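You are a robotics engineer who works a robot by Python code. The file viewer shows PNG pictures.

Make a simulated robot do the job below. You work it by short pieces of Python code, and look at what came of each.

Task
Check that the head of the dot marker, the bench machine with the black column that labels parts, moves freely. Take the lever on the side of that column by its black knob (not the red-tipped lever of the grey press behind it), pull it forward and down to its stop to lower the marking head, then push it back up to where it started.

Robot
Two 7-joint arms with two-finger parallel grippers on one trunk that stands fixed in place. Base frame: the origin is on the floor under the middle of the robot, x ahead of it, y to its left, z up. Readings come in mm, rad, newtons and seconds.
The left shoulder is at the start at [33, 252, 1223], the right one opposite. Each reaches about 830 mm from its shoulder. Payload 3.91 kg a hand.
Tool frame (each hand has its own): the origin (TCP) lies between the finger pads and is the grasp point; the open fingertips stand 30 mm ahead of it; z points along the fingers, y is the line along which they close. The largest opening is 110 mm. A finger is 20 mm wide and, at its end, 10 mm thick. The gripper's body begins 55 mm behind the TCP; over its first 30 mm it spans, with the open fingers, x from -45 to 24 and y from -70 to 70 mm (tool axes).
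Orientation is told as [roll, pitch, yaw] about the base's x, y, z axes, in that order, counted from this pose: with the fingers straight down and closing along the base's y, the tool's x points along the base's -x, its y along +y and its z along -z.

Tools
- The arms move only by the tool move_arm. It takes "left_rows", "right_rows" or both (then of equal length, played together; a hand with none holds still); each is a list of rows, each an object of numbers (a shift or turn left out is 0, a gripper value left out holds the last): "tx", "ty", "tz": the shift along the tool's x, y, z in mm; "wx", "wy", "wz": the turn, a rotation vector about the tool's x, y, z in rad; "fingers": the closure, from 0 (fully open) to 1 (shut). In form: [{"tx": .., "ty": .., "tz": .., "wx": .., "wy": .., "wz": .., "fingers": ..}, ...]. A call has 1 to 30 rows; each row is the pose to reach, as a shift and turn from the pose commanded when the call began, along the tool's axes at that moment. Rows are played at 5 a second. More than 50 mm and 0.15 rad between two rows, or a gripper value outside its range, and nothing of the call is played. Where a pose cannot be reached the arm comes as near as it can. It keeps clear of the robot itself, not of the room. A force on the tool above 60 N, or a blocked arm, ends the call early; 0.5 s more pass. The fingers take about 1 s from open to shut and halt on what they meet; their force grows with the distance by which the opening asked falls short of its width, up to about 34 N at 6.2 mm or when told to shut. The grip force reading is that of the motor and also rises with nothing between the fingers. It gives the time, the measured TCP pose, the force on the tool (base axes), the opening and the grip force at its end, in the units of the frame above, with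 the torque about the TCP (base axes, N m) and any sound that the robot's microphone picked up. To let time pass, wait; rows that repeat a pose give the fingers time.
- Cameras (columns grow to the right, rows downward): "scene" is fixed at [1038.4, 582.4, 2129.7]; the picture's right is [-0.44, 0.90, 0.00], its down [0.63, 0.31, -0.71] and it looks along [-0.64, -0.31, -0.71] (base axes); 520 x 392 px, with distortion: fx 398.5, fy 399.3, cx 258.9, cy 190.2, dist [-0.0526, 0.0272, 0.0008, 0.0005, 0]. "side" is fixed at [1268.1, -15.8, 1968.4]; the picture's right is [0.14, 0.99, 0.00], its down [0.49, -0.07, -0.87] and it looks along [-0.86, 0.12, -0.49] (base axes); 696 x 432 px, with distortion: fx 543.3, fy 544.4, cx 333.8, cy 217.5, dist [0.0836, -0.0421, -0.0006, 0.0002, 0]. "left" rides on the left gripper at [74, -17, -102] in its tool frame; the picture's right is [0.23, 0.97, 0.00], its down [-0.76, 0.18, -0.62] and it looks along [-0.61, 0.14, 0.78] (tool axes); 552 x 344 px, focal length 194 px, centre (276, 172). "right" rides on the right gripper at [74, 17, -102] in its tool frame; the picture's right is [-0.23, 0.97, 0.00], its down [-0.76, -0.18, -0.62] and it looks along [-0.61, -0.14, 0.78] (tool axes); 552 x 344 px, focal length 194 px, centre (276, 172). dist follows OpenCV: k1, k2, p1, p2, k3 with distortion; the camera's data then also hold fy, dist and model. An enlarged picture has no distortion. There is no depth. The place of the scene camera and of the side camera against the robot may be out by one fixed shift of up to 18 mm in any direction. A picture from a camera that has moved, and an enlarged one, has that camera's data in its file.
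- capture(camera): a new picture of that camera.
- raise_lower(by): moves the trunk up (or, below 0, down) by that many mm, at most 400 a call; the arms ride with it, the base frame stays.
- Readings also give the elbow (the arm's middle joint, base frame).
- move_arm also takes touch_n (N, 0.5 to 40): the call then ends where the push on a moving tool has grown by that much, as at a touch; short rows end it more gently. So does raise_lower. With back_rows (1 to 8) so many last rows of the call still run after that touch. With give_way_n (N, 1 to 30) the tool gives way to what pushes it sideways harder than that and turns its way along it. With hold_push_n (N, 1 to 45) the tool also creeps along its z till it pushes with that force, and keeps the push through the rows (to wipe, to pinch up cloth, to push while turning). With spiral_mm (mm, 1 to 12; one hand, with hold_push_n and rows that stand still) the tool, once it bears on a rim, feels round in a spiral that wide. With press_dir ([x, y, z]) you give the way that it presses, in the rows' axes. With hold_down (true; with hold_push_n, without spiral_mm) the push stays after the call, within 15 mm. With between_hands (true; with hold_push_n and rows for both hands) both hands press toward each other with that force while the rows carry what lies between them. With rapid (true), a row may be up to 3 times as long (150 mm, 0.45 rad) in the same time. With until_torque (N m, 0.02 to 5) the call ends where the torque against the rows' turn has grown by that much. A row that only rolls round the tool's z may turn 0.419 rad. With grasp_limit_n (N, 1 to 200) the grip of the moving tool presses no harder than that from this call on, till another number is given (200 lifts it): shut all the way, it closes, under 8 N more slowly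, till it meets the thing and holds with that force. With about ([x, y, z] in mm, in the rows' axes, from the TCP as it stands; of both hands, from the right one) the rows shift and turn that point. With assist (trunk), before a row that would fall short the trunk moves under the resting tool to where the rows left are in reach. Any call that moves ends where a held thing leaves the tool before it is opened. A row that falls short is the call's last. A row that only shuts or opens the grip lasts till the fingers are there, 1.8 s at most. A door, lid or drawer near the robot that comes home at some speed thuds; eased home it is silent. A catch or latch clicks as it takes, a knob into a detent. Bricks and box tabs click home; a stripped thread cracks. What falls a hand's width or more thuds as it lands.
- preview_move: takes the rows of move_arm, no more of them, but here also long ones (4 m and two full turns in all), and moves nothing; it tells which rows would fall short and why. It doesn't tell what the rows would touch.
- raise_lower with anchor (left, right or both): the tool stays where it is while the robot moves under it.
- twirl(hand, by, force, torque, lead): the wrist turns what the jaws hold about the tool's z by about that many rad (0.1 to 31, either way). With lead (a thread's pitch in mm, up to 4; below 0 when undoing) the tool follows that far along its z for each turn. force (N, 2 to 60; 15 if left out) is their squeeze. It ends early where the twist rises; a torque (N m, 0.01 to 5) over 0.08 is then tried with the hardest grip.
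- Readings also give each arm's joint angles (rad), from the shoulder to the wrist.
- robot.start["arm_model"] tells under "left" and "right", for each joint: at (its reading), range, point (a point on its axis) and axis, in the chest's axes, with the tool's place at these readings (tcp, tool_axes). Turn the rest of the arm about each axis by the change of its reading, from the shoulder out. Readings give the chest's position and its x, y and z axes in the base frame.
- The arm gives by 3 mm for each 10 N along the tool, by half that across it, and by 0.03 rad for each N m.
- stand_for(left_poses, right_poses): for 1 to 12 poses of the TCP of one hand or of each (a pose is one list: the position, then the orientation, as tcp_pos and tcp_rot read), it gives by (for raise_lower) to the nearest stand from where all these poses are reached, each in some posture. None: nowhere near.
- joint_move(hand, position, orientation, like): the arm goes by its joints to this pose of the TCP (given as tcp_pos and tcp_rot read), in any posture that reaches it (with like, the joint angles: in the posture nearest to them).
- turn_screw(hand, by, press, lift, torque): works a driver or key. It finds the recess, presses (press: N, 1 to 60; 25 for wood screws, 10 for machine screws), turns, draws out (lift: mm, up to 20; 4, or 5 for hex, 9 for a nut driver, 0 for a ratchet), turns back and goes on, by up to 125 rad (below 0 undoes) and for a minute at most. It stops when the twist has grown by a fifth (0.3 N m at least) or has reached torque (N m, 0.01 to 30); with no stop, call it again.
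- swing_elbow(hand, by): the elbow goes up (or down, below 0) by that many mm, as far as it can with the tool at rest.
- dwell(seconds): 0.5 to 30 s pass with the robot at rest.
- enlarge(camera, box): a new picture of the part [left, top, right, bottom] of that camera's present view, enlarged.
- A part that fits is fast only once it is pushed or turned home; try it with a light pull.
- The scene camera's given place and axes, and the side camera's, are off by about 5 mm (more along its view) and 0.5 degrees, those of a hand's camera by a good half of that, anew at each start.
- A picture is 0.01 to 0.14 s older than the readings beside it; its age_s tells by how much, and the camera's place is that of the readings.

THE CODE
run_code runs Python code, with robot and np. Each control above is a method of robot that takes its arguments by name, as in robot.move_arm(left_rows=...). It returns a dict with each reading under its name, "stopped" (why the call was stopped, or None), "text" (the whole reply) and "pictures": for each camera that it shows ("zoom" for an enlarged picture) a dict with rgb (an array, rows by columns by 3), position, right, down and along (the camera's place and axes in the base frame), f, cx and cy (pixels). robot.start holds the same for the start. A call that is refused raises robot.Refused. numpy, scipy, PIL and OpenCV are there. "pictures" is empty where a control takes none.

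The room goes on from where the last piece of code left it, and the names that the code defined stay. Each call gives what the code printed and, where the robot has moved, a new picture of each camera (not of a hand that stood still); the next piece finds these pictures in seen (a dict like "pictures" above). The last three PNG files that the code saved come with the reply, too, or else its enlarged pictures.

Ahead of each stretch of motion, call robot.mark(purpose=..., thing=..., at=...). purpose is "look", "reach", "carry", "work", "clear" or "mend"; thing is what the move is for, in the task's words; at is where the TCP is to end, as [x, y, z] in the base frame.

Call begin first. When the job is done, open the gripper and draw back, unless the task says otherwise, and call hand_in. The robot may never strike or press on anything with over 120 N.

Request:
begin()

```text
The code runs in /workdir/runs/start0.
time_s: 0.0
left_tcp_pos: [191.8, 230.3, 1478.6]
left_tcp_rot: [0.001, 0.001, 0.0]
left_ft_force: [0.0, -0.3, 0.2]
left_wrist_torque: [0.04, -0.02, -0.04]
left_width: 110.0
left_grasp_force: 0.0
left_joint angles: [0.447, 2.555, 0.815, 1.674, -0.281, 2.011, -2.325]
left_elbow: [1.2, 419.9, 1512.3]
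right_tcp_pos: [451.5, -409.3, 1323.2]
right_tcp_rot: [0.001, 0.0, -0.002]
right_ft_force: [-0.5, 0.7, 0.4]
right_wrist_torque: [-0.01, 0.0, -0.03]
right_width: 110.2
right_grasp_force: 0.0
right_joint angles: [-0.169, 2.344, 0.688, 1.379, 2.234, -1.768, 0.309]
right_elbow: [157.3, -478.8, 1434.6]
trunk travel left (down, up): [-477.0, 37.0]
chest position: [13.4, 0.1, 1227.2]
chest axes: [[0.9621, 0.0, -0.2729], [0.0, 1.0, 0.0], [0.2729, 0.0, 0.9621]]
at 0 s; pictures: scene, right, left, side
```

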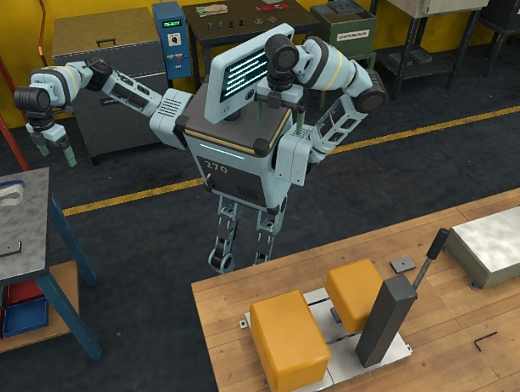

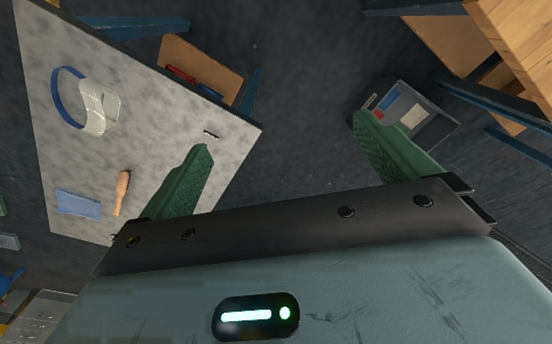

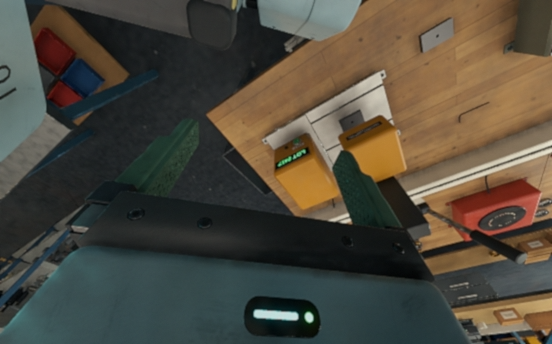

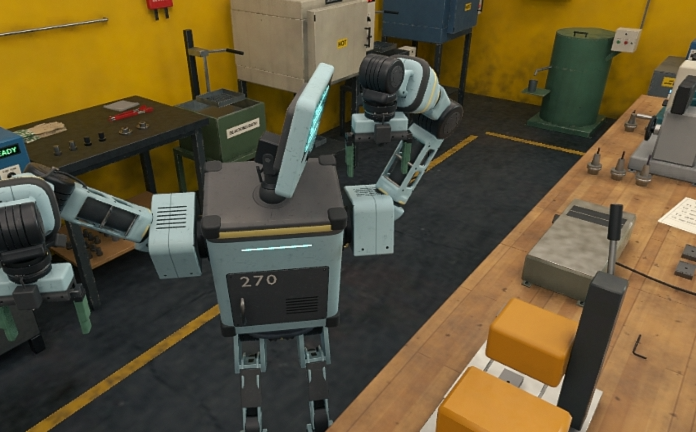

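```python
from PIL import Image
import json
S=robot.start
print({k:v for k,v in S.items() if k not in('pictures','text')})
for c,p in S['pictures'].items():
    print(c,{k:v for k,v in p.items() if k!='rgb'})
z1=robot.enlarge(camera='scene',box=[320,210,480,380])['pictures']['zoom']
z2=robot.enlarge(camera='side',box=[470,190,696,432])['pictures']['zoom']
z3=robot.enlarge(camera='left',box=[330,140,552,300])['pictures']['zoom']
for z in (z1,z2,z3): print({k:v for k,v in z.items() if k!='rgb'}, z['rgb'].shape)
```

```text
{'stopped': None, 'time_s': 0.0, 'left_tcp_pos': [191.8, 230.3, 1478.6], 'left_tcp_rot': [0.001, 0.001, 0.0], 'left_ft_force': [0.0, -0.3, 0.2], 'left_wrist_torque': [0.04, -0.02, -0.04], 'left_width': 110.0, 'left_grasp_force': 0.0, 'left_joint angles': [0.447, 2.555, 0.815, 1.674, -0.281, 2.011, -2.325], 'left_elbow': [1.2, 419.9, 1512.3], 'right_tcp_pos': [451.5, -409.3, 1323.2], 'right_tcp_rot': [0.001, 0.0, -0.002], 'right_ft_force': [-0.5, 0.7, 0.4], 'right_wrist_torque': [-0.01, 0.0, -0.03], 'right_width': 110.2, 'right_grasp_force': 0.0, 'right_joint angles': [-0.169, 2.344, 0.688, 1.379, 2.234, -1.768, 0.309], 'right_elbow': [157.3, -478.8, 1434.6], 'trunk travel left (down, up)': [-477.0, 37.0], 'chest position': [13.4, 0.1, 1227.2], 'chest axes': [[0.9621, 0.0, -0.2729], [0.0, 1.0, 0.0], [0.2729, 0.0, 0.9621]], 'arm_model': {'left': {'at': [0.4468, 2.55569, 0.81489, 1.67429, -0.28047, 2.00992, -2.32408], 'range': [[-1.15192, 2.96706], [-0.40143, 2.56563], [-2.56563, 2.56563], [0.03491, 2.51327], [-2.86234, 2.86234], [-2.00713, 2.00713], [-3.00197, 3.00197]], 'point': [[20.0, 182.0, 0.0], [20.0, 252.0, 0.0], [-15.9, 307.2, 75.0], [-86.5, 417.8, 269.8], [-48.7, 367.6, 351.1], [51.5, 229.7, 471.9], [66.5, 229.7, 419.0]], 'axis': [[0.0, -1.0, 0.0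], [0.9018, 0.0, 0.4321], [0.36, -0.553, -0.7514], [0.8201, 0.5715, -0.0276], [-0.4795, 0.6602, -0.5781], [0.7017, 0.6841, 0.1991], [-0.273, 0.0001, 0.962]], 'slides': [False, False, False, False, False, False, False], 'tcp': [103.4, 229.6, 289.1], 'tool_axes': [[-0.962, 0.0, -0.273], [0.0, 1.0, -0.0001], [0.273, -0.0001, -0.962]]}, 'right': {'at': [-0.16842, 2.34398, 0.68766, 1.37829, 2.23455, -1.76802, 0.30945], 'range': [[-1.15192, 2.96706], [-0.40143, 2.56563], [-2.56563, 2.56563], [0.03491, 2.51327], [-2.86234, 2.86234], [-2.00713, 2.00713], [-3.00197, 3.00197]], 'point': [[20.0, -182.0, 0.0], [20.0, -252.0, 0.0], [31.7, -323.5, 68.7], [84.1, -476.9, 238.7], [165.8, -471.2, 300.8], [342.3, -408.9, 393.6], [357.3, -408.8, 340.7]], 'axis': [[0.0, -1.0, 0.0], [-0.9858, 0.0, 0.1677], [0.1171, -0.7156, 0.6886], [-0.533, 0.5397, 0.6516], [0.8449, 0.2983, 0.4441], [0.2926, -0.9526, 0.0831], [0.2736, 0.0002, -0.9619]], 'slides': [False, False, False, False, False, False, False], 'tcp': [394.3, -408.8, 210.8], 'tool_axes': [[-0.9619, 0.0004, -0.2736], [0.0004, 1.0, 0.0003], [0.2736, 0.0002, -0.9619]]}}}
scene {'position': array([1038.4,  582.4, 2129.7]), 'right': array([-0.4403,  0.8978,  0.    ]), 'down': array([ 0.6339,  0.3109, -0.7082]), 'along': array([-0.6358, -0.3118, -0.7061]), 'f': 398.5, 'cx': 258.9, 'cy': 190.2, 'fy': 399.3, 'dist': array([-0.0526,  0.0272,  0.0008,  0.0005,  0.    ]), 'model': 'radial', 'age_s': 0.079}
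right {'position': array([ 376.3, -391.3, 1426.4]), 'right': array([ 0.2274,  0.9738, -0.001 ]), 'down': array([ 0.7612, -0.1771,  0.6239]), 'along': array([ 0.6074, -0.1427, -0.7814]), 'f': 193.7, 'cx': 276.0, 'cy': 172.0, 'age_s': 0.021}
left {'position': array([ 117.9,  213.7, 1580.4]), 'right': array([-0.2276,  0.9737, -0.0019]), 'down': array([0.7611, 0.1791, 0.6234]), 'along': array([ 0.6074,  0.1405, -0.7819]), 'f': 193.7, 'cx': 276.0, 'cy': 172.0, 'age_s': 0.042}
side {'position': array([1268.1,  -15.8, 1968.4]), 'right': array([0.1353, 0.9908, 0.    ]), 'down': array([ 0.4889, -0.0668, -0.8698]), 'along': array([-0.8618,  0.1177, -0.4935]), 'f': 543.3, 'cx': 333.8, 'cy': 217.5, 'fy': 544.4, 'dist': array([ 0.0836, -0.0421, -0.0006,  0.0002,  0.    ]), 'model': 'radial', 'age_s': 0.076}
{'position': array([1038.4,  582.4, 2129.7]), 'right': array([-0.4403,  0.8978,  0.    ]), 'down': array([ 0.6339,  0.3109, -0.7082]), 'along': array([-0.6358, -0.3118, -0.7061]), 'f': 901.0, 'cx': -64.1, 'cy': -44.9, 'age_s': 0.079} (392, 520, 3)
{'position': array([1268.1,  -15.8, 1968.4]), 'right': array([0.1353, 0.9908, 0.    ]), 'down': array([ 0.4889, -0.0668, -0.8698]), 'along': array([-0.8618,  0.1177, -0.4935]), 'f': 990.6, 'cx': 47.5, 'cy': 49.5, 'age_s': 0.076} (434, 696, 3)
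{'position': array([ 117.9,  213.7, 1580.4]), 'right': array([-0.2276,  0.9737, -0.0019]), 'down': array([0.7611, 0.1791, 0.6234]), 'along': array([ 0.6074,  0.1405, -0.7819]), 'f': 416.5, 'cx': -41.4, 'cy': 68.8, 'age_s': 0.042} (344, 552, 3)
at 0 s; pictures: 002_zoom.png, 003_zoom.png, 004_zoom.png
```

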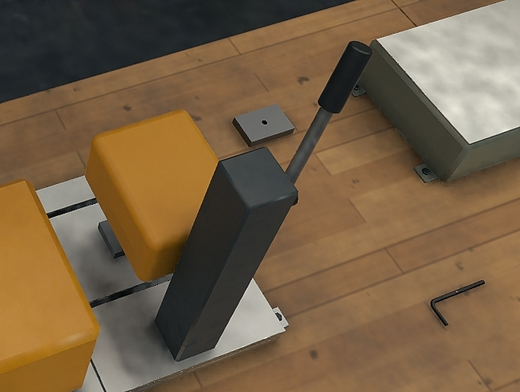

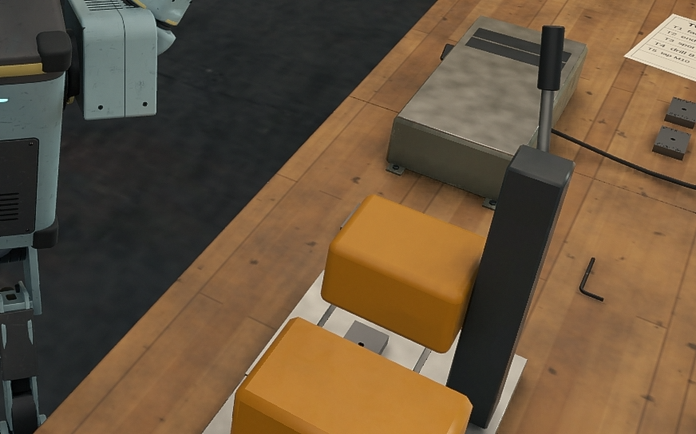

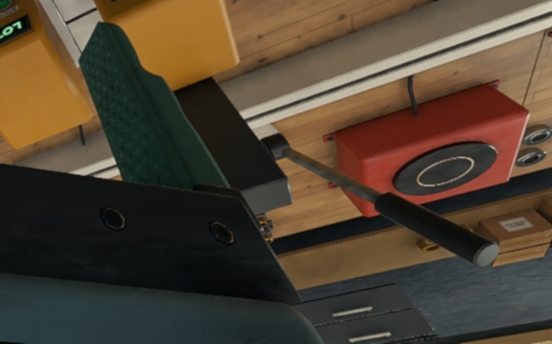

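```python
za=robot.enlarge(camera='scene',box=[385,220,465,305])['pictures']['zoom']
zb=robot.enlarge(camera='side',box=[570,195,660,305])['pictures']['zoom']
zc=robot.enlarge(camera='left',box=[400,180,540,275])['pictures']['zoom']
for z in (za,zb,zc): print({k:v for k,v in z.items() if k!='rgb'}, z['rgb'].shape)
```

```text
{'position': array([1038.4,  582.4, 2129.7]), 'right': array([-0.4403,  0.8978,  0.    ]), 'down': array([ 0.6339,  0.3109, -0.7082]), 'along': array([-0.6358, -0.3118, -0.7061]), 'f': 1809.2, 'cx': -502.2, 'cy': -135.6, 'age_s': 0.079} (392, 520, 3)
{'position': array([1268.1,  -15.8, 1968.4]), 'right': array([0.1353, 0.9908, 0.    ]), 'down': array([ 0.4889, -0.0668, -0.8698]), 'along': array([-0.8618,  0.1177, -0.4935]), 'f': 2181.4, 'cx': -731.8, 'cy': 88.7, 'age_s': 0.076} (434, 696, 3)
{'position': array([ 117.9,  213.7, 1580.4]), 'right': array([-0.2276,  0.9737, -0.0019]), 'down': array([0.7611, 0.1791, 0.6234]), 'along': array([ 0.6074,  0.1405, -0.7819]), 'f': 701.4, 'cx': -426.5, 'cy': -29.0, 'age_s': 0.042} (344, 552, 3)
at 0 s; pictures: 005_zoom.png, 006_zoom.png, 007_zoom.png
```

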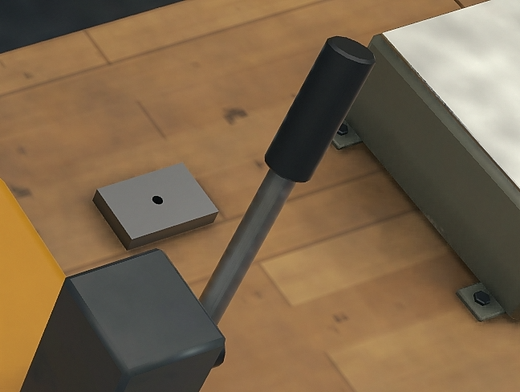

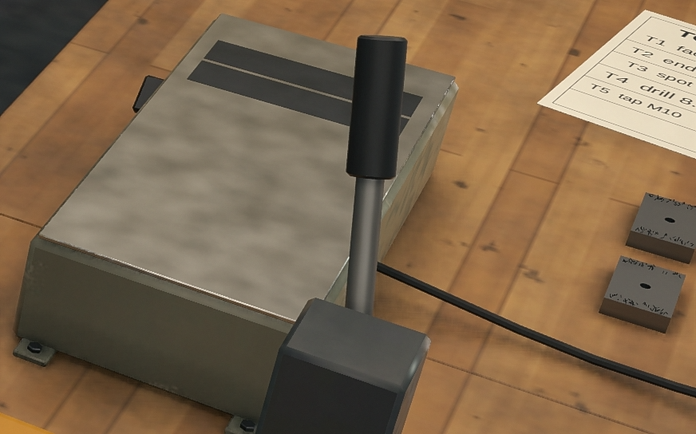

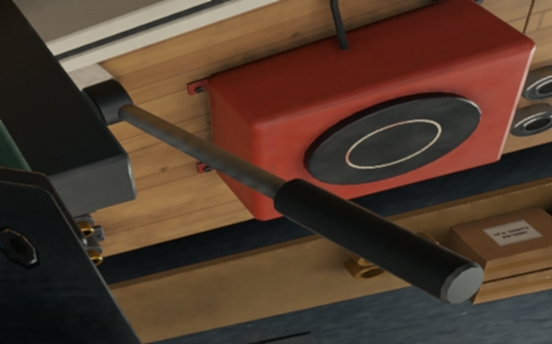

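```python
def ray(p,u,v):
    import cv2
    if 'dist' in p and p.get('dist') is not None:
        K=np.array([[p['f'],0,p['cx']],[0,p.get('fy',p['f']),p['cy']],[0,0,1.]])
        x,y=cv2.undistortPoints(np.array([[[u,v]]],float),K,np.array(p['dist'],float))[0,0]
    else:
        x=(u-p['cx'])/p['f']; y=(v-p['cy'])/p['f']
    d=np.array(p['along'])+x*np.array(p['right'])+y*np.array(p['down'])
    return np.array(p['position'],float), d/np.linalg.norm(d)
def tri(*obs):
    A=np.zeros((3,3));b=np.zeros(3);R=[ray(*o) for o in obs]
    for o,d in R:
        M=np.eye(3)-np.outer(d,d);A+=M;b+=M@o
    X=np.linalg.solve(A,b)
    return X,[round(float(np.linalg.norm(np.cross(X-o,d))),1) for o,d in R]
def proj(p,X):
    d=np.array(X,float)-p['position']; z=d@p['along']
    x=d@p['right']/z;y=d@p['down']/z
    if p.get('dist') is not None:
        k1,k2,p1,p2,k3=p['dist'];r2=x*x+y*y;s=1+k1*r2+k2*r2*r2
        x,y=x*s+2*p1*x*y+p2*(r2+2*x*x),y*s+p1*(r2+2*y*y)+2*p2*x*y
    return np.array([p['cx']+p['f']*x,p['cy']+p.get('fy',p['f'])*y])
def onz(p,u,v,z):
    o,d=ray(p,u,v);return o+d*(z-o[2])/d[2]
np.set_printoptions(precision=3,suppress=True)
print('top',tri((za,351,51),(zb,382,39),(zc,462,284)))
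print('top sc/side',tri((za,351,51),(zb,382,39)))
print('knob bottom',tri((za,288,168),(zb,371,173),(zc,286,196)))
print('knob bottom sc/side',tri((za,288,168),(zb,371,173)))
# column top corners
print('c1',tri((za,66,279),(zb,311,298)))
print('c2',tri((za,161,249),(zb,430,336)))
print('c2b',tri((za,161,249),(zb,311,298)))
print('c1b',tri((za,66,279),(zb,281,348)))
print('c3',tri((za,225,340),(zb,430,336)))
print('c4',tri((za,128,374),(zb,405,388)))
```

```text
top (array([ 335.442,  709.14 , 1416.501]), [7.6, 2.2, 9.7])
top sc/side (array([ 327.033,  714.573, 1415.39 ]), [1.5, 1.5])
knob bottom (array([ 364.815,  701.977, 1350.438]), [7.9, 3.1, 10.7])
knob bottom sc/side (array([ 356.715,  708.099, 1349.168]), [1.0, 1.0])
c1 (array([ 462.799,  617.636, 1343.172]), [5.5, 5.5])
c2 (array([ 455.346,  666.428, 1340.088]), [23.4, 23.4])
c2b (array([ 396.155,  663.526, 1298.399]), [0.5, 0.5])
c1b (array([ 438.146,  622.111, 1300.16 ]), [0.4, 0.4])
c3 (array([ 438.312,  704.247, 1300.023]), [0.6, 0.6])
c4 (array([ 480.753,  663.332, 1302.357]), [0.2, 0.2])
at 0 s; pictures: none, as the robot has not moved
```

```python
g1=robot.enlarge(camera='scene',box=[240,80,320,145])['pictures']['zoom']
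g2=robot.enlarge(camera='side',box=[325,110,435,185])['pictures']['zoom']
g3=robot.enlarge(camera='scene',box=[15,110,100,175])['pictures']['zoom']
g4=robot.enlarge(camera='side',box=[0,270,115,345])['pictures']['zoom']
def save(p,name,s=1.6):
    im=Image.fromarray(np.asarray(p['rgb']).astype('uint8')); im=im.resize((int(im.width*s),int(im.height*s)),Image.LANCZOS); im.save(name)
Image.fromarray(np.hstack([g1['rgb'],g3['rgb']]).astype('uint8')).save('a.png')
Image.fromarray(np.hstack([g2['rgb'],g4['rgb']]).astype('uint8')).save('b.png')
for g,T in((g1,S['left_tcp_pos']),(g2,S['left_tcp_pos']),(g3,S['right_tcp_pos']),(g4,S['right_tcp_pos'])):
    print([proj(g,np.array(T)+[0,s*60,-30]) for s in(-1,1)])
```

```text
[array([138.765, 282.532]), array([370.371, 349.893])]
[array([181.612, 395.227]), array([488.487, 377.084])]
[array([217.986, 287.837]), array([382.385, 351.86 ])]
[array([122.427, 405.902]), array([526.818, 370.376])]
at 0 s; pictures: a.png, b.png
```

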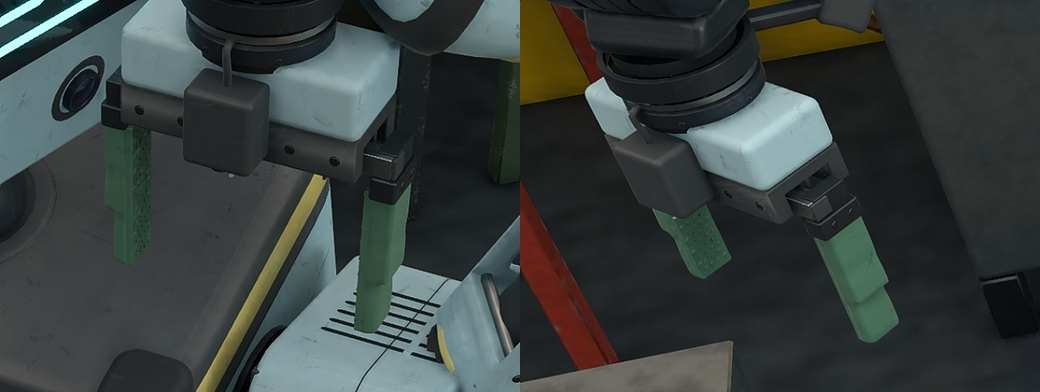

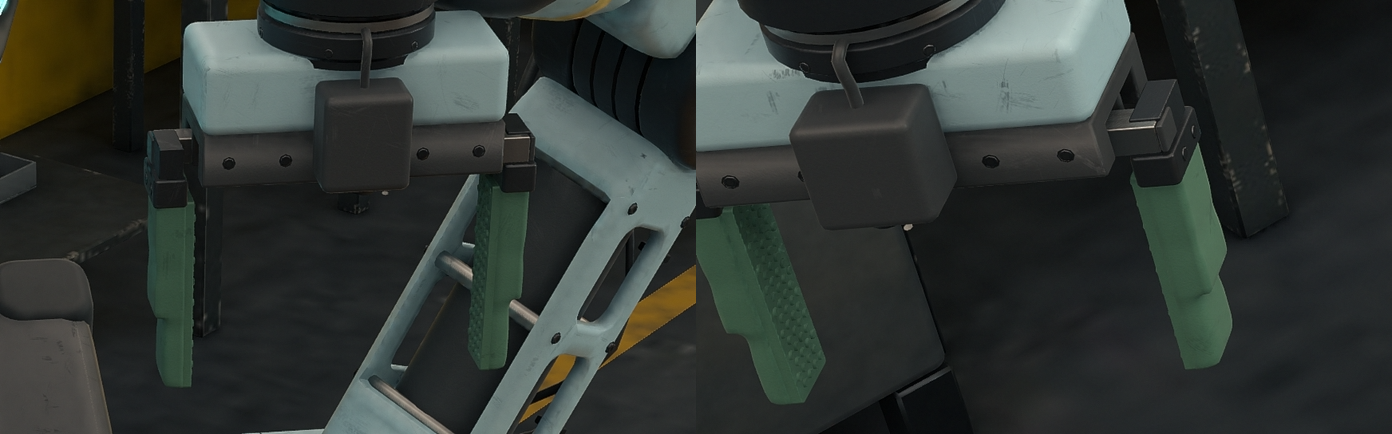

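```python
L=np.array(S['left_tcp_pos']);Rr=np.array(S['right_tcp_pos'])
for obs,T in [(((g1,130,256),(g2,177,375)),L+[0,-60,-30]),(((g1,372,322),(g2,487,358)),L+[0,60,-30]),(((g3,190,268),(g4,99,385)),Rr+[0,-60,-30]),(((g3,358,331),(g4,512,350)),Rr+[0,60,-30])]:
    X,e=tri(*obs);print(X,e,T-X)
h1=robot.enlarge(camera='left',box=[385,170,477,240])['pictures']['zoom']
h2=robot.enlarge(camera='left',box=[240,50,440,230])['pictures']['zoom']
h3=robot.enlarge(camera='scene',box=[220,220,460,392])['pictures']['zoom']
save(h1,'h1.png',2);save(h2,'h2.png',2);save(h3,'h3.png',2)
```

```text
[ 193.509  166.889 1460.684] [2.7, 2.7] [ -1.709   3.411 -12.084]
[ 187.24   288.968 1457.454] [2.9, 2.9] [ 4.56   1.332 -8.854]
[ 461.892 -468.118 1312.893] [2.0, 2.0] [-10.392  -1.182 -19.693]
[ 460.56  -348.635 1312.038] [2.4, 2.4] [ -9.06   -0.665 -18.838]
at 0 s; pictures: h1.png, h2.png, h3.png
```

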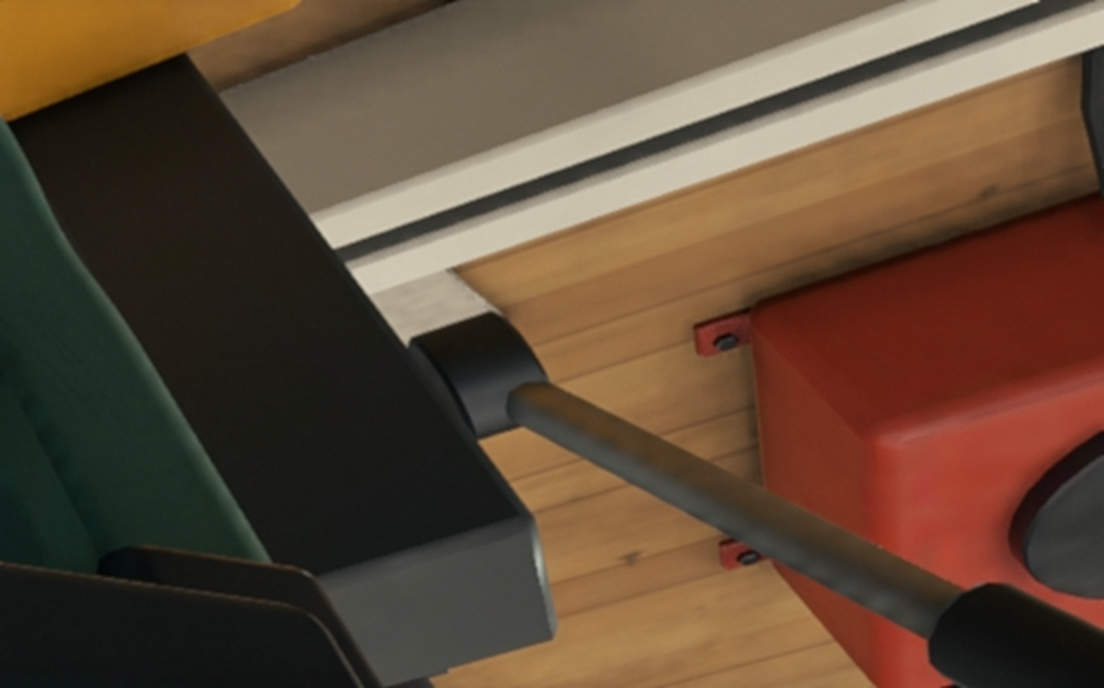

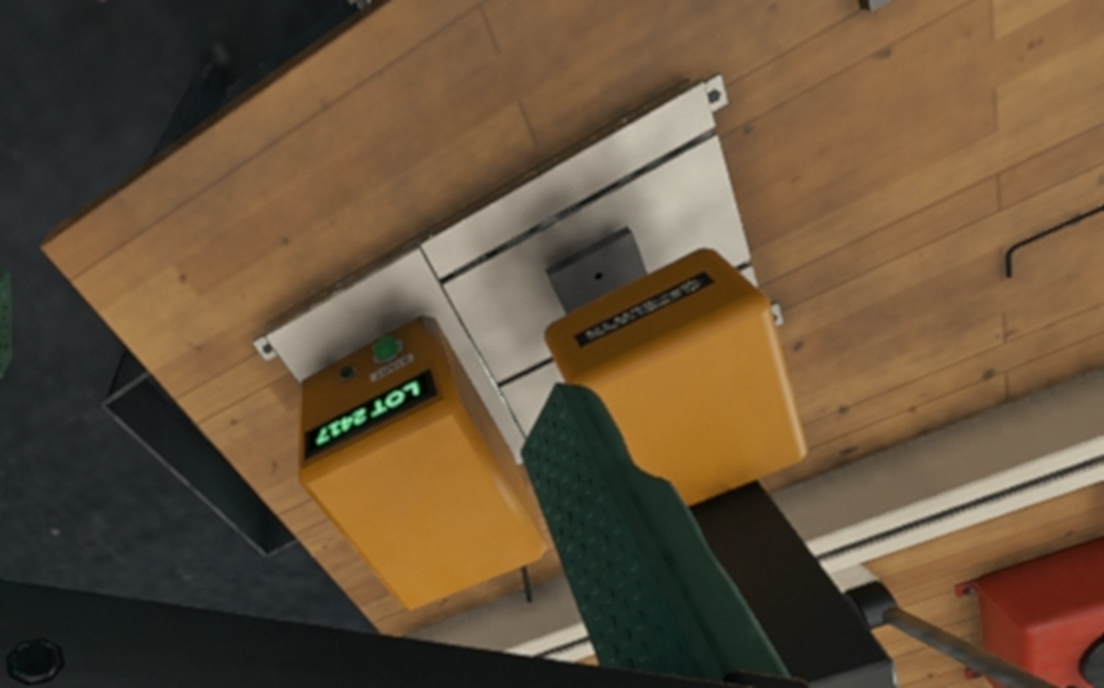

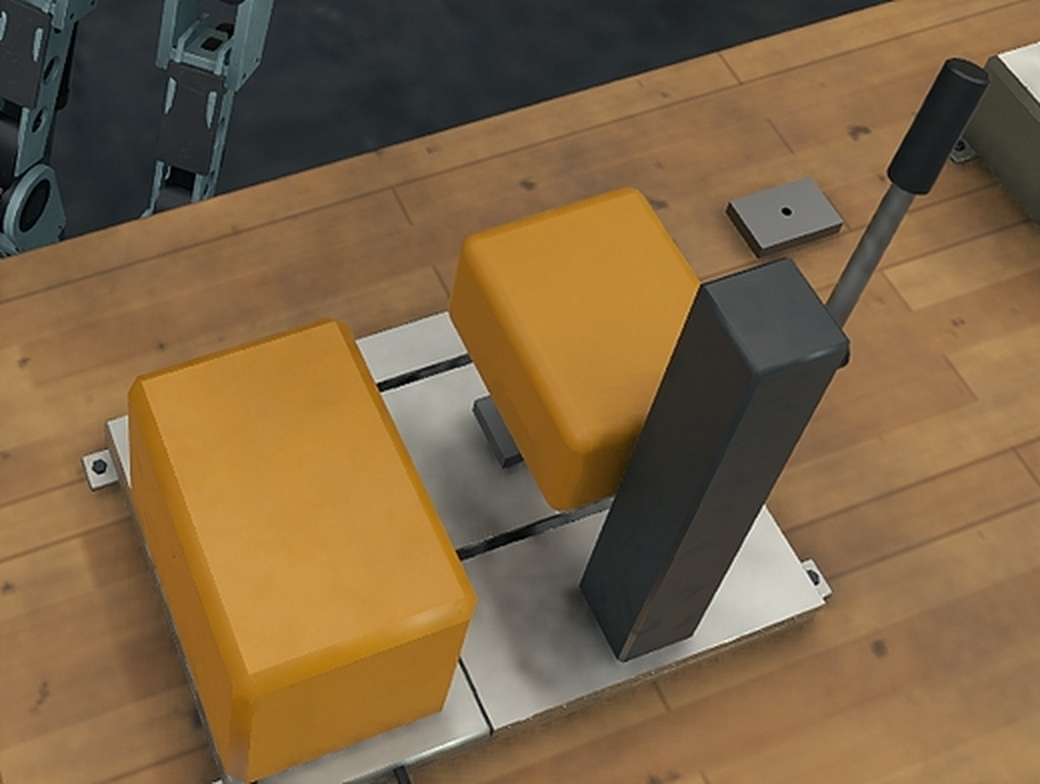

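```python
from scipy.optimize import least_squares
from scipy.spatial.transform import Rotation as Rot
P=S['pictures']
pts={
'ktop':[('scene',za,351,51),('side',zb,382,39),('left',zc,462,284)],
'kbot':[('scene',za,288,167),('side',zb,371,173),('left',zc,288,197)],
'hole':[('scene',za,157,200),('left',P['left'],437,35.5)],
'bolt':[('scene',h3,49.3,233),('left',h2,132.3,174)],
'bench':[('scene',P['scene'],191,283),('left',h2,21,123.3)],
'allen':[('scene',z1,433,302),('side',z2,583,289),('left',h2,504.3,125)],
'allen2':[('scene',z1,446,323),('side',z2,602,299),('left',h2,504.3,137)],
'cFL':[('scene',za,161,249),('side',zb,311,298),('left',h1,263,257)],
'cBL':[('scene',za,225,340),('side',zb,430,336),('left',h1,277,318)],
'cFR':[('scene',za,66,279),('side',zb,281,348)],
'cBR':[('scene',za,128,374),('side',zb,405,388)],
}
known=[(L+[0,-60,-30],[('scene',g1,130,256),('side',g2,177,375)]),(L+[0,60,-30],[('scene',g1,372,322),('side',g2,487,358)]),(Rr+[0,-60,-30],[('scene',g3,190,268),('side',g4,99,385)]),(Rr+[0,60,-30],[('scene',g3,358,331),('side',g4,512,350)])]
cams=['scene','side','left']
def corr(p,c,x):
    i=cams.index(c);t=x[3+6*i:6+6*i]+(x[:3] if i<2 else 0);R=Rot.from_rotvec(x[6+6*i:9+6*i]).as_matrix()
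    q=dict(p);q['position']=p['position']+t
    for k in('right','down','along'):q[k]=R@p[k]
    return q
names=list(pts)
x0=np.concatenate([np.zeros(21)]+[tri(*[o[1:] for o in pts[n]])[0] for n in names])
def res(x):
    r=list(x[:3]/9)
    for i in range(3):
        r+=list(x[3+6*i:6+6*i]/(4 if i<2 else 2))+list(x[6+6*i:9+6*i]/(0.007 if i<2 else 0.004))
    for j,n in enumerate(names):
        for c,p,u,v in pts[n]:
            r+=list((proj(corr(p,c,x),x[21+3*j:24+3*j])-[u,v])/max(0.7,p['f']/700))
    for X,ob in known:
        for c,p,u,v in ob: r+=list((proj(corr(p,c,x),X)-[u,v])/4)
    return np.array(r)
sol=least_squares(res,x0,x_scale='jac');xc=sol.x
print(sol.cost,xc[:21])
W={n:xc[21+3*j:24+3*j] for j,n in enumerate(names)}
for n in W:print(n,W[n])
cc=(W['cFL']+W['cBL']+W['cFR']+W['cBR'])/4
sd=W['cFL']+W['cBL']-W['cFR']-W['cBR'];fw=W['cFL']+W['cFR']-W['cBL']-W['cBR']
print(cc,sd/2,fw/2,np.degrees(np.arctan2(sd[1],sd[0])),np.degrees(np.arctan2(fw[1],fw[0])))
zb_=W['bench'][2]
H2=corr(h2,'left',xc);H3=corr(h3,'scene',xc);H1=corr(h1,'left',xc)
for p,a,b,z in((H2,(134,168),(351,41.5),zb_+20),(H2,(221,140),(358,66),zb_+20),(H3,(247,365),(412,301),zb_+20),(H3,(0,129),(445,0),zb_)):
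    A=onz(p,*a,z);B=onz(p,*b,z);print(A,B,np.degrees(np.arctan2(*(B-A)[1::-1])))
```

```text
11.326988188677811 [ -4.194  -3.476 -13.241  -2.988  -3.158  -4.87    0.002  -0.003  -0.005
   2.159   2.471   2.254   0.002   0.001  -0.002  -1.602   1.202   1.331
   0.007   0.002   0.003]
ktop [ 337.703  709.326 1413.002]
kbot [ 367.27   702.327 1346.899]
hole [ 45.913 689.61  887.453]
bolt [508.048 264.588 885.867]
bench [450.595  30.396 880.647]
allen [237.413 964.484 876.278]
allen2 [258.693 984.511 875.013]
cFL [ 404.585  659.45  1295.884]
cBL [ 445.313  700.037 1297.467]
cFR [ 444.002  619.316 1295.841]
cBR [ 486.58   659.637 1298.595]
[ 445.12   659.61  1296.947] [-40.342  40.267  -0.542] [-41.653 -40.454  -2.169] 135.0535091853928 -135.83643496788457
[485.24  264.102 900.647] [170.637 569.8   900.647] 135.8224360868671
[386.041 417.977 900.647] [202.333 602.963 900.647] 134.80135366268556
[565.317 596.497 900.647] [379.875 780.964 900.647] 135.15097995913382
[377.277 102.888 880.647] [-249.83   731.355  880.647] 134.93794869923013
at 0 s; pictures: none, as the robot has not moved
```

```python
a=np.radians(135.0);sv=np.array([np.cos(a),np.sin(a),0]);fv=np.array([-np.sin(a),np.cos(a),0]);up=np.array([0,0,1.])
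O=np.array([cc[0],cc[1],0])
def M(X):d=np.array(X)-O;return np.array([d@fv,d@sv,d[2]])
def Bs(m):return O+m[0]*fv+m[1]*sv+m[2]*up
for n in W:print(n,M(W[n]))
def ons(p,u,v,s):
    o,d=ray(p,u,v);return o+d*(s-(o-O)@sv)/(d@sv)
for s in(29,30,32):print('hub base',M(ons(H1,445/2,389/2,s)))
# rod line
kt,kb=W['ktop'],W['kbot'];dr=(kt-kb)/np.linalg.norm(kt-kb)
print(np.linalg.norm(kt-kb),M(kt)-M(kb))
for t in(80,90,100,110,120):print(t,M(kb-dr*t),proj(H1,kb-dr*t)*2)
for z in(1240,1250,1260):print(z,proj(H1,Bs([0,30,z]))*2,proj(H1,Bs([0,52,z]))*2, proj(corr(za,'scene',xc),Bs([-15,52,z])))
Z1=corr(z1,'scene',xc);Z2=corr(z2,'side',xc)
print('head top FL',M(tri((Z1,184,110),(Z2,371,195))[0]),'FR',M(tri((Z1,95,139),(Z2,329,247))[0]))
print('grey box',M(tri((Z1,374,41),(Z2,397,116))[0]),M(tri((Z1,468,146),(Z2,520,158))[0]))
```

```text
ktop [  40.8    111.11  1413.002]
kbot [  24.843   85.254 1346.899]
hole [261.069 303.495 887.453]
bolt [ 234.825 -323.819  885.867]
bench [ 441.05  -448.793  880.647]
allen [-68.708 362.45  876.278]
allen2 [-97.916 361.564 875.013]
cFL [  28.776   28.55  1295.884]
cBL [ -28.723   28.45  1297.467]
cFR [  29.283  -27.702 1295.841]
cBR [ -29.336  -29.297 1298.595]
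hub base [  37.523   29.    1263.176]
hub base [  32.931   30.    1260.305]
hub base [  23.747   32.    1254.562]
72.75161015598941 [15.957 25.856 66.103]
80 [   7.296   56.822 1274.21 ] [605.528 451.031]
90 [   5.103   53.267 1265.124] [567.915 432.198]
100 [   2.91    49.713 1256.038] [531.715 414.073]
110 [   0.716   46.159 1246.952] [496.851 396.616]
120 [  -1.477   42.605 1237.866] [463.249 379.791]
1240 [416.886 398.948] [505.284 370.563] [217.252 361.032]
1250 [438.188 427.775] [528.247 399.356] [222.583 351.393]
1260 [460.147 457.491] [551.93  429.052] [227.993 341.611]
head top FL [ 194.592   65.914 1121.439] FR [ 198.163  -61.901 1114.116]
grey box [291.92  502.821 980.853] [ 82.113 504.439 979.666]
at 0 s; pictures: none, as the robot has not moved
```

```python
AM=S['arm_model']['left'];q0=np.array(AM['at']);rng=np.array(AM['range'])
Cp=np.array(S['chest position']);Ca=np.array(S['chest axes']).T
def fk(q,Cp=Cp,Ca=Ca):
    R=np.eye(3);t=np.zeros(3);js=[]
    for i in range(7):
        p=np.array(AM['point'][i]);ax=np.array(AM['axis'][i]);ax=ax/np.linalg.norm(ax)
        js.append(Cp+Ca@(R@p+t))
        Ri=Rot.from_rotvec(ax*(q[i]-q0[i])).as_matrix()
        t=R@(p-Ri@p)+t;R=R@Ri
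    return Cp+Ca@(R@np.array(AM['tcp'])+t),Ca@R@np.array(AM['tool_axes']).T,js
R0=np.diag([-1.,1,-1])
def rpy2R(r):return Rot.from_euler('xyz',r).as_matrix()@R0
def R2rpy(R):return Rot.from_matrix(R@R0.T).as_euler('xyz')
print(fk(q0)[:2])
def ik(p,R,qi):
    def r(q):
        pp,RR,_=fk(q);return np.concatenate([(pp-p),200*Rot.from_matrix(RR@R.T).as_rotvec(),3*(q-qi)])
    s=least_squares(r,np.clip(qi,rng[:,0]+.021,rng[:,1]-.021),bounds=(rng[:,0]+.02,rng[:,1]-.02))
    return s.x,np.linalg.norm(s.fun[:6])
piv=Bs([0,0,1241]);kc=(kt+kb)/2
th0=np.arctan2(M(kc)[0],M(kc)[2]-1241);print(np.degrees(th0))
hax=np.cross(up,fv)  # positive turn = forward and down
def grasp(phi):
    rad=np.sin(th0)*fv+np.cos(th0)*up;tan=np.cross(hax,rad)
    z=-(np.cos(phi)*rad+np.sin(phi)*sv);y=-tan;return np.column_stack([np.cross(y,z),y,z])
def arc(p,R,d):
    Q=Rot.from_rotvec(hax*d).as_matrix();return piv+Q@(p-piv),Q@R
def interp(p0,Ra,p1,Rb,t):
    return p0+(p1-p0)*t,Rot.from_rotvec(Rot.from_matrix(Rb@Ra.T).as_rotvec()*t).as_matrix()@Ra
for phi in(-30,-15,0,21,40):
    G=grasp(np.radians(phi));q=q0.copy();print('phi',phi)
    for t in np.linspace(0,1,10):q,e=ik(*interp(L,R0,kc,G,t),q)
    for d in range(0,121,10):
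        q,e=ik(*arc(kc,G,np.radians(d)),q)
        if d%30==0:print(d,q,round(e,1),fk(q)[2][3].round(),fk(q)[2][5].round())
```

```text
(array([ 191.777,  229.7  , 1477.125]), array([[-1., -0.,  0.],
       [ 0.,  1., -0.],
       [-0., -0., -1.]]))
13.29024290724193
phi -30
0 [ 0.31   2.546 -0.381  1.877 -1.836  1.198 -2.982] 198.2 [  51.  448. 1492.] [ 335.  505. 1385.]
30 [ 0.491  2.546 -0.417  2.077 -1.943  1.275 -2.982] 87.5 [   2.  449. 1490.] [ 291.  475. 1383.]
60 [ 0.656  2.506 -0.574  2.343 -2.299  1.337 -2.786] 0.0 [ -40.  463. 1471.] [ 235.  454. 1329.]
90 [ 0.127  2.366 -0.654  2.412 -2.842  1.875 -1.941] 0.1 [  90.  498. 1441.] [ 231.  450. 1171.]
120 [-0.711  2.546 -0.476  1.972 -2.394  1.987 -1.092] 24.7 [ 271.  450. 1347.] [ 288.  510. 1045.]
phi -15
0 [ 0.435  2.546 -0.474  1.909 -1.854  0.926 -2.982] 198.8 [  17.  450. 1490.] [ 302.  522. 1397.]
30 [ 0.643  2.546 -0.535  2.126 -2.027  1.    -2.982] 94.1 [ -39.  451. 1480.] [ 252.  492. 1386.]
60 [ 0.893  2.518 -0.746  2.383 -2.433  1.041 -2.887] 0.0 [ -99.  463. 1445.] [ 189.  473. 1335.]
90 [-0.096  2.546 -0.681  2.431 -2.842  1.82  -1.663] 32.0 [ 151.  454. 1460.] [ 220.  451. 1159.]
120 [-0.732  2.546 -0.596  1.994 -2.633  1.987 -1.088] 44.9 [ 271.  453. 1342.] [ 253.  533. 1045.]
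phi 0
0 [ 0.542  2.546 -0.613  1.918 -1.911  0.571 -2.982] 198.1 [ -13.  453. 1485.] [ 265.  553. 1395.]
30 [ 0.778  2.546 -0.689  2.132 -2.139  0.657 -2.982] 99.5 [ -74.  455. 1465.] [ 215.  522. 1381.]
60 [ 1.08   2.546 -0.912  2.361 -2.522  0.688 -2.982] 1.4 [-143.  458. 1417.] [ 151.  503. 1335.]
90 [ 1.459  2.304 -1.193  2.479 -2.842  1.038 -2.982] 84.0 [-150.  518. 1309.] [ 154.  484. 1269.]
120 [ 1.514  2.168 -1.258  2.371 -2.842  1.101 -2.982] 204.4 [-119.  543. 1284.] [ 186.  504. 1255.]
phi 21
0 [-0.055  2.501 -0.874  0.641 -2.842 -1.665 -1.813] 0.0 [ 133.  469. 1455.] [ 276.  725. 1553.]
30 [ 0.592  2.546 -0.943  1.503 -2.842 -0.835 -2.286] 63.3 [ -32.  459. 1476.] [ 168.  691. 1440.]
60 [ 1.222  2.546 -1.105  2.232 -2.7    0.152 -2.982] 9.4 [-171.  461. 1385.] [ 115.  561. 1324.]
90 [ 1.472  2.453 -1.258  2.356 -2.842  0.414 -2.982] 97.5 [-186.  486. 1318.] [ 116.  536. 1278.]
120 [ 1.501  2.311 -1.301  2.279 -2.842  0.534 -2.982] 216.9 [-156.  517. 1298.] [ 149.  551. 1260.]
phi 40
0 [ 1.299  1.403  0.214  1.562 -1.541  1.987 -2.982] 209.4 [  90.  581. 1221.] [ 196.  624. 1508.]
30 [-1.132  0.916  1.677  2.182 -2.638  0.278 -2.982] 175.1 [-145.  534. 1196.] [ 151.  577. 1273.]
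60 [-1.132  0.755  1.586  2.197 -2.842 -0.018 -2.982] 102.4 [-186.  502. 1186.] [ 105.  589. 1238.]
90 [-1.132  0.719  1.524  2.15  -2.842 -0.144 -2.982] 136.5 [-195.  494. 1183.] [  91.  605. 1217.]
120 [-1.132  0.838  1.435  1.878 -2.842 -0.416 -2.982] 234.6 [-165.  519. 1185.] [ 104.  672. 1188.]
at 0 s; pictures: none, as the robot has not moved
```

```python
import time
rad0=np.sin(th0)*fv+np.cos(th0)*up;tan0=np.cross(hax,rad0)
def grasp2(psi,phi):
    # psi=0: closing along ~hinge axis (y~+s); psi=+90: y=+tangent ; phi tilt about y
    z=-dr;x=tan0-(tan0@z)*z;x/=np.linalg.norm(x);y=np.cross(z,x)
    G=np.column_stack([x,y,z])
    return G@Rot.from_rotvec([0,0,-psi]).as_matrix()@Rot.from_rotvec([0,phi,0]).as_matrix()
PT=np.array(AM['point']);AX=np.array(AM['axis']);AX/=np.linalg.norm(AX,axis=1)[:,None]
KK=[np.array([[0,-a[2],a[1]],[a[2],0,-a[0]],[-a[1],a[0],0]]) for a in AX];TA=np.array(AM['tool_axes']).T;TC=np.array(AM['tcp'])
def fkJ(q,dz=0):
    R=Ca.copy();t=Cp+[0,0,dz];js=[];ax=[]
    for i in range(7):
        js.append(R@PT[i]+t);ax.append(R@AX[i])
        Ri=np.eye(3)+np.sin(q[i]-q0[i])*KK[i]+(1-np.cos(q[i]-q0[i]))*KK[i]@KK[i]
        t=R@(PT[i]-Ri@PT[i])+t;R=R@Ri
    p=R@TC+t;js=np.array(js);ax=np.array(ax)
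    return p,R@TA,js,np.vstack([np.cross(ax,p-js).T,200*ax.T])
mid=rng.mean(1)
def ik2(p,R,qi,dz=0,n=40,m=0.35):
    q=qi.copy()
    for k in range(n):
        pp,RR,js,J=fkJ(q,dz);e=np.concatenate([p-pp,200*Rot.from_matrix(R@RR.T).as_rotvec()])
        g=np.maximum(0,rng[:,0]+m-q)-np.maximum(0,q-rng[:,1]+m)
        w=np.where(g!=0,15.,0)**2
        dq=np.linalg.solve(J.T@J+np.diag(w)+400*np.eye(7),J.T@e+w*g)
        dq*=min(1,0.2/np.abs(dq).max());q=np.clip(q+dq,rng[:,0],rng[:,1])
    return q,np.linalg.norm(e)
def marg(q):return np.minimum(q-rng[:,0],rng[:,1]-q).min()
for psi in(-30,0,30,60,90,120):
  for phi in(-40,-20,0,20,40):
    G=grasp2(np.radians(psi),np.radians(phi));q=q0.copy();e0=0
    for t in np.linspace(0,1,12):q,e=ik2(*interp(L,R0,kc,G,t),q,n=15);e0=max(e0,e)
    out=[]
    for d in range(0,121,10):
        q,e=ik2(*arc(kc,G,np.radians(d)),q,n=20)
        if d%20==0:out.append(f'{marg(q):.2f}/{e:.0f}')
    print(psi,phi,G[:,2].round(2),round(e0),out)
```

```text
-30 -40 [ 0.89  0.08 -0.45] 27 ['0.00/26', '0.00/38', '0.00/71', '0.17/0', '0.04/1', '0.00/31', '0.00/93']
-30 -20 [ 0.69 -0.01 -0.73] 44 ['0.00/44', '0.00/38', '0.00/43', '0.00/29', '0.13/0', '0.00/31', '0.00/82']
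-30 0 [ 0.41 -0.1  -0.91] 83 ['0.00/82', '0.00/39', '0.00/35', '0.00/20', '0.18/0', '0.00/24', '0.00/91']
-30 20 [ 0.08 -0.17 -0.98] 138 ['0.00/138', '0.00/53', '0.00/20', '0.07/1', '0.12/0', '0.00/16', '0.00/109']
-30 40 [-0.26 -0.23 -0.94] 171 ['0.00/172', '0.00/88', '0.00/25', '0.08/0', '0.18/0', '0.01/1', '0.00/95']
0 -40 [ 0.75  0.37 -0.55] 9 ['0.55/0', '0.42/0', '0.26/0', '0.06/1', '0.00/42', '0.00/10', '0.00/66']
0 -20 [ 0.62  0.15 -0.77] 9 ['0.31/0', '0.47/0', '0.33/0', '0.19/0', '0.00/12', '0.00/27', '0.00/20']
0 0 [ 0.41 -0.1  -0.91] 9 ['0.05/1', '0.33/0', '0.38/0', '0.28/0', '0.11/0', '0.00/25', '0.00/14']
0 20 [ 0.15 -0.33 -0.93] 53 ['0.00/43', '0.13/0', '0.29/0', '0.31/0', '0.21/0', '0.07/0', '0.00/24']
0 40 [-0.13 -0.52 -0.85] 124 ['0.00/118', '0.00/43', '0.15/0', '0.25/0', '0.30/0', '0.20/0', '0.06/1']
30 -40 [ 0.5   0.54 -0.68] 9 ['0.48/0', '0.42/0', '0.19/0', '0.00/55', '0.00/140', '0.00/31', '0.00/66']
30 -20 [ 0.48  0.24 -0.84] 9 ['0.43/0', '0.43/0', '0.33/0', '0.12/0', '0.00/36', '0.00/67', '0.02/1']
30 0 [ 0.41 -0.1  -0.91] 9 ['0.30/0', '0.35/0', '0.33/0', '0.27/0', '0.11/0', '0.00/26', '0.11/1']
30 20 [ 0.28 -0.42 -0.86] 30 ['0.00/29', '0.34/0', '0.34/0', '0.30/0', '0.19/0', '0.11/0', '0.15/0']
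30 40 [ 0.12 -0.69 -0.72] 105 ['0.00/95', '0.00/8', '0.34/0', '0.33/0', '0.28/0', '0.04/1', '0.00/88']
60 -40 [ 0.2   0.55 -0.81] 9 ['0.35/0', '0.41/0', '0.27/0', '0.00/29', '0.00/72', '0.00/101', '0.00/103']
60 -20 [ 0.32  0.24 -0.92] 9 ['0.35/0', '0.40/0', '0.34/0', '0.11/0', '0.00/22', '0.00/128', '0.00/18']
60 0 [ 0.41 -0.1  -0.91] 9 ['0.30/0', '0.35/0', '0.33/0', '0.27/0', '0.11/0', '0.00/26', '0.19/0']
60 20 [ 0.44 -0.42 -0.79] 14 ['0.01/14', '0.34/0', '0.32/0', '0.28/0', '0.16/0', '0.00/3', '0.00/114']
60 40 [ 0.43 -0.7  -0.58] 57 ['0.00/44', '0.27/0', '0.40/0', '0.32/0', '0.30/0', '0.00/8', '0.00/117']
90 -40 [-0.08  0.39 -0.92] 9 ['0.23/0', '0.37/0', '0.39/0', '0.13/0', '0.00/41', '0.00/14', '0.00/51']
90 -20 [ 0.18  0.16 -0.97] 9 ['0.28/0', '0.37/0', '0.35/0', '0.16/0', '0.00/11', '0.00/113', '0.03/0']
90 0 [ 0.41 -0.1  -0.91] 9 ['0.30/0', '0.35/0', '0.33/0', '0.27/0', '0.11/0', '0.00/26', '0.19/0']
90 20 [ 0.59 -0.34 -0.74] 9 ['0.28/0', '0.34/0', '0.31/0', '0.25/0', '0.13/0', '0.00/10', '0.00/97']
90 40 [ 0.7  -0.54 -0.47] 9 ['0.22/1', '0.45/0', '0.35/0', '0.30/0', '0.24/0', '0.00/6', '0.00/125']
120 -40 [-0.25  0.11 -0.96] 17 ['0.00/17', '0.00/327', '0.00/426', '0.00/475', '0.00/527', '0.00/586', '0.00/655']
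120 -20 [ 0.09  0.   -1.  ] 10 ['0.06/4', '0.35/0', '0.35/0', '0.25/0', '0.06/1', '0.00/69', '0.00/95']
120 0 [ 0.41 -0.1  -0.91] 9 ['0.31/0', '0.35/0', '0.33/0', '0.27/0', '0.11/0', '0.00/26', '0.19/0']
120 20 [ 0.68 -0.19 -0.71] 9 ['0.39/0', '0.34/0', '0.30/0', '0.21/0', '0.08/0', '0.00/17', '0.00/78']
120 40 [ 0.87 -0.25 -0.43] 9 ['0.43/0', '0.35/0', '0.31/0', '0.24/0', '0.16/0', '0.00/2', '0.00/118']
at 0 s; pictures: none, as the robot has not moved
```

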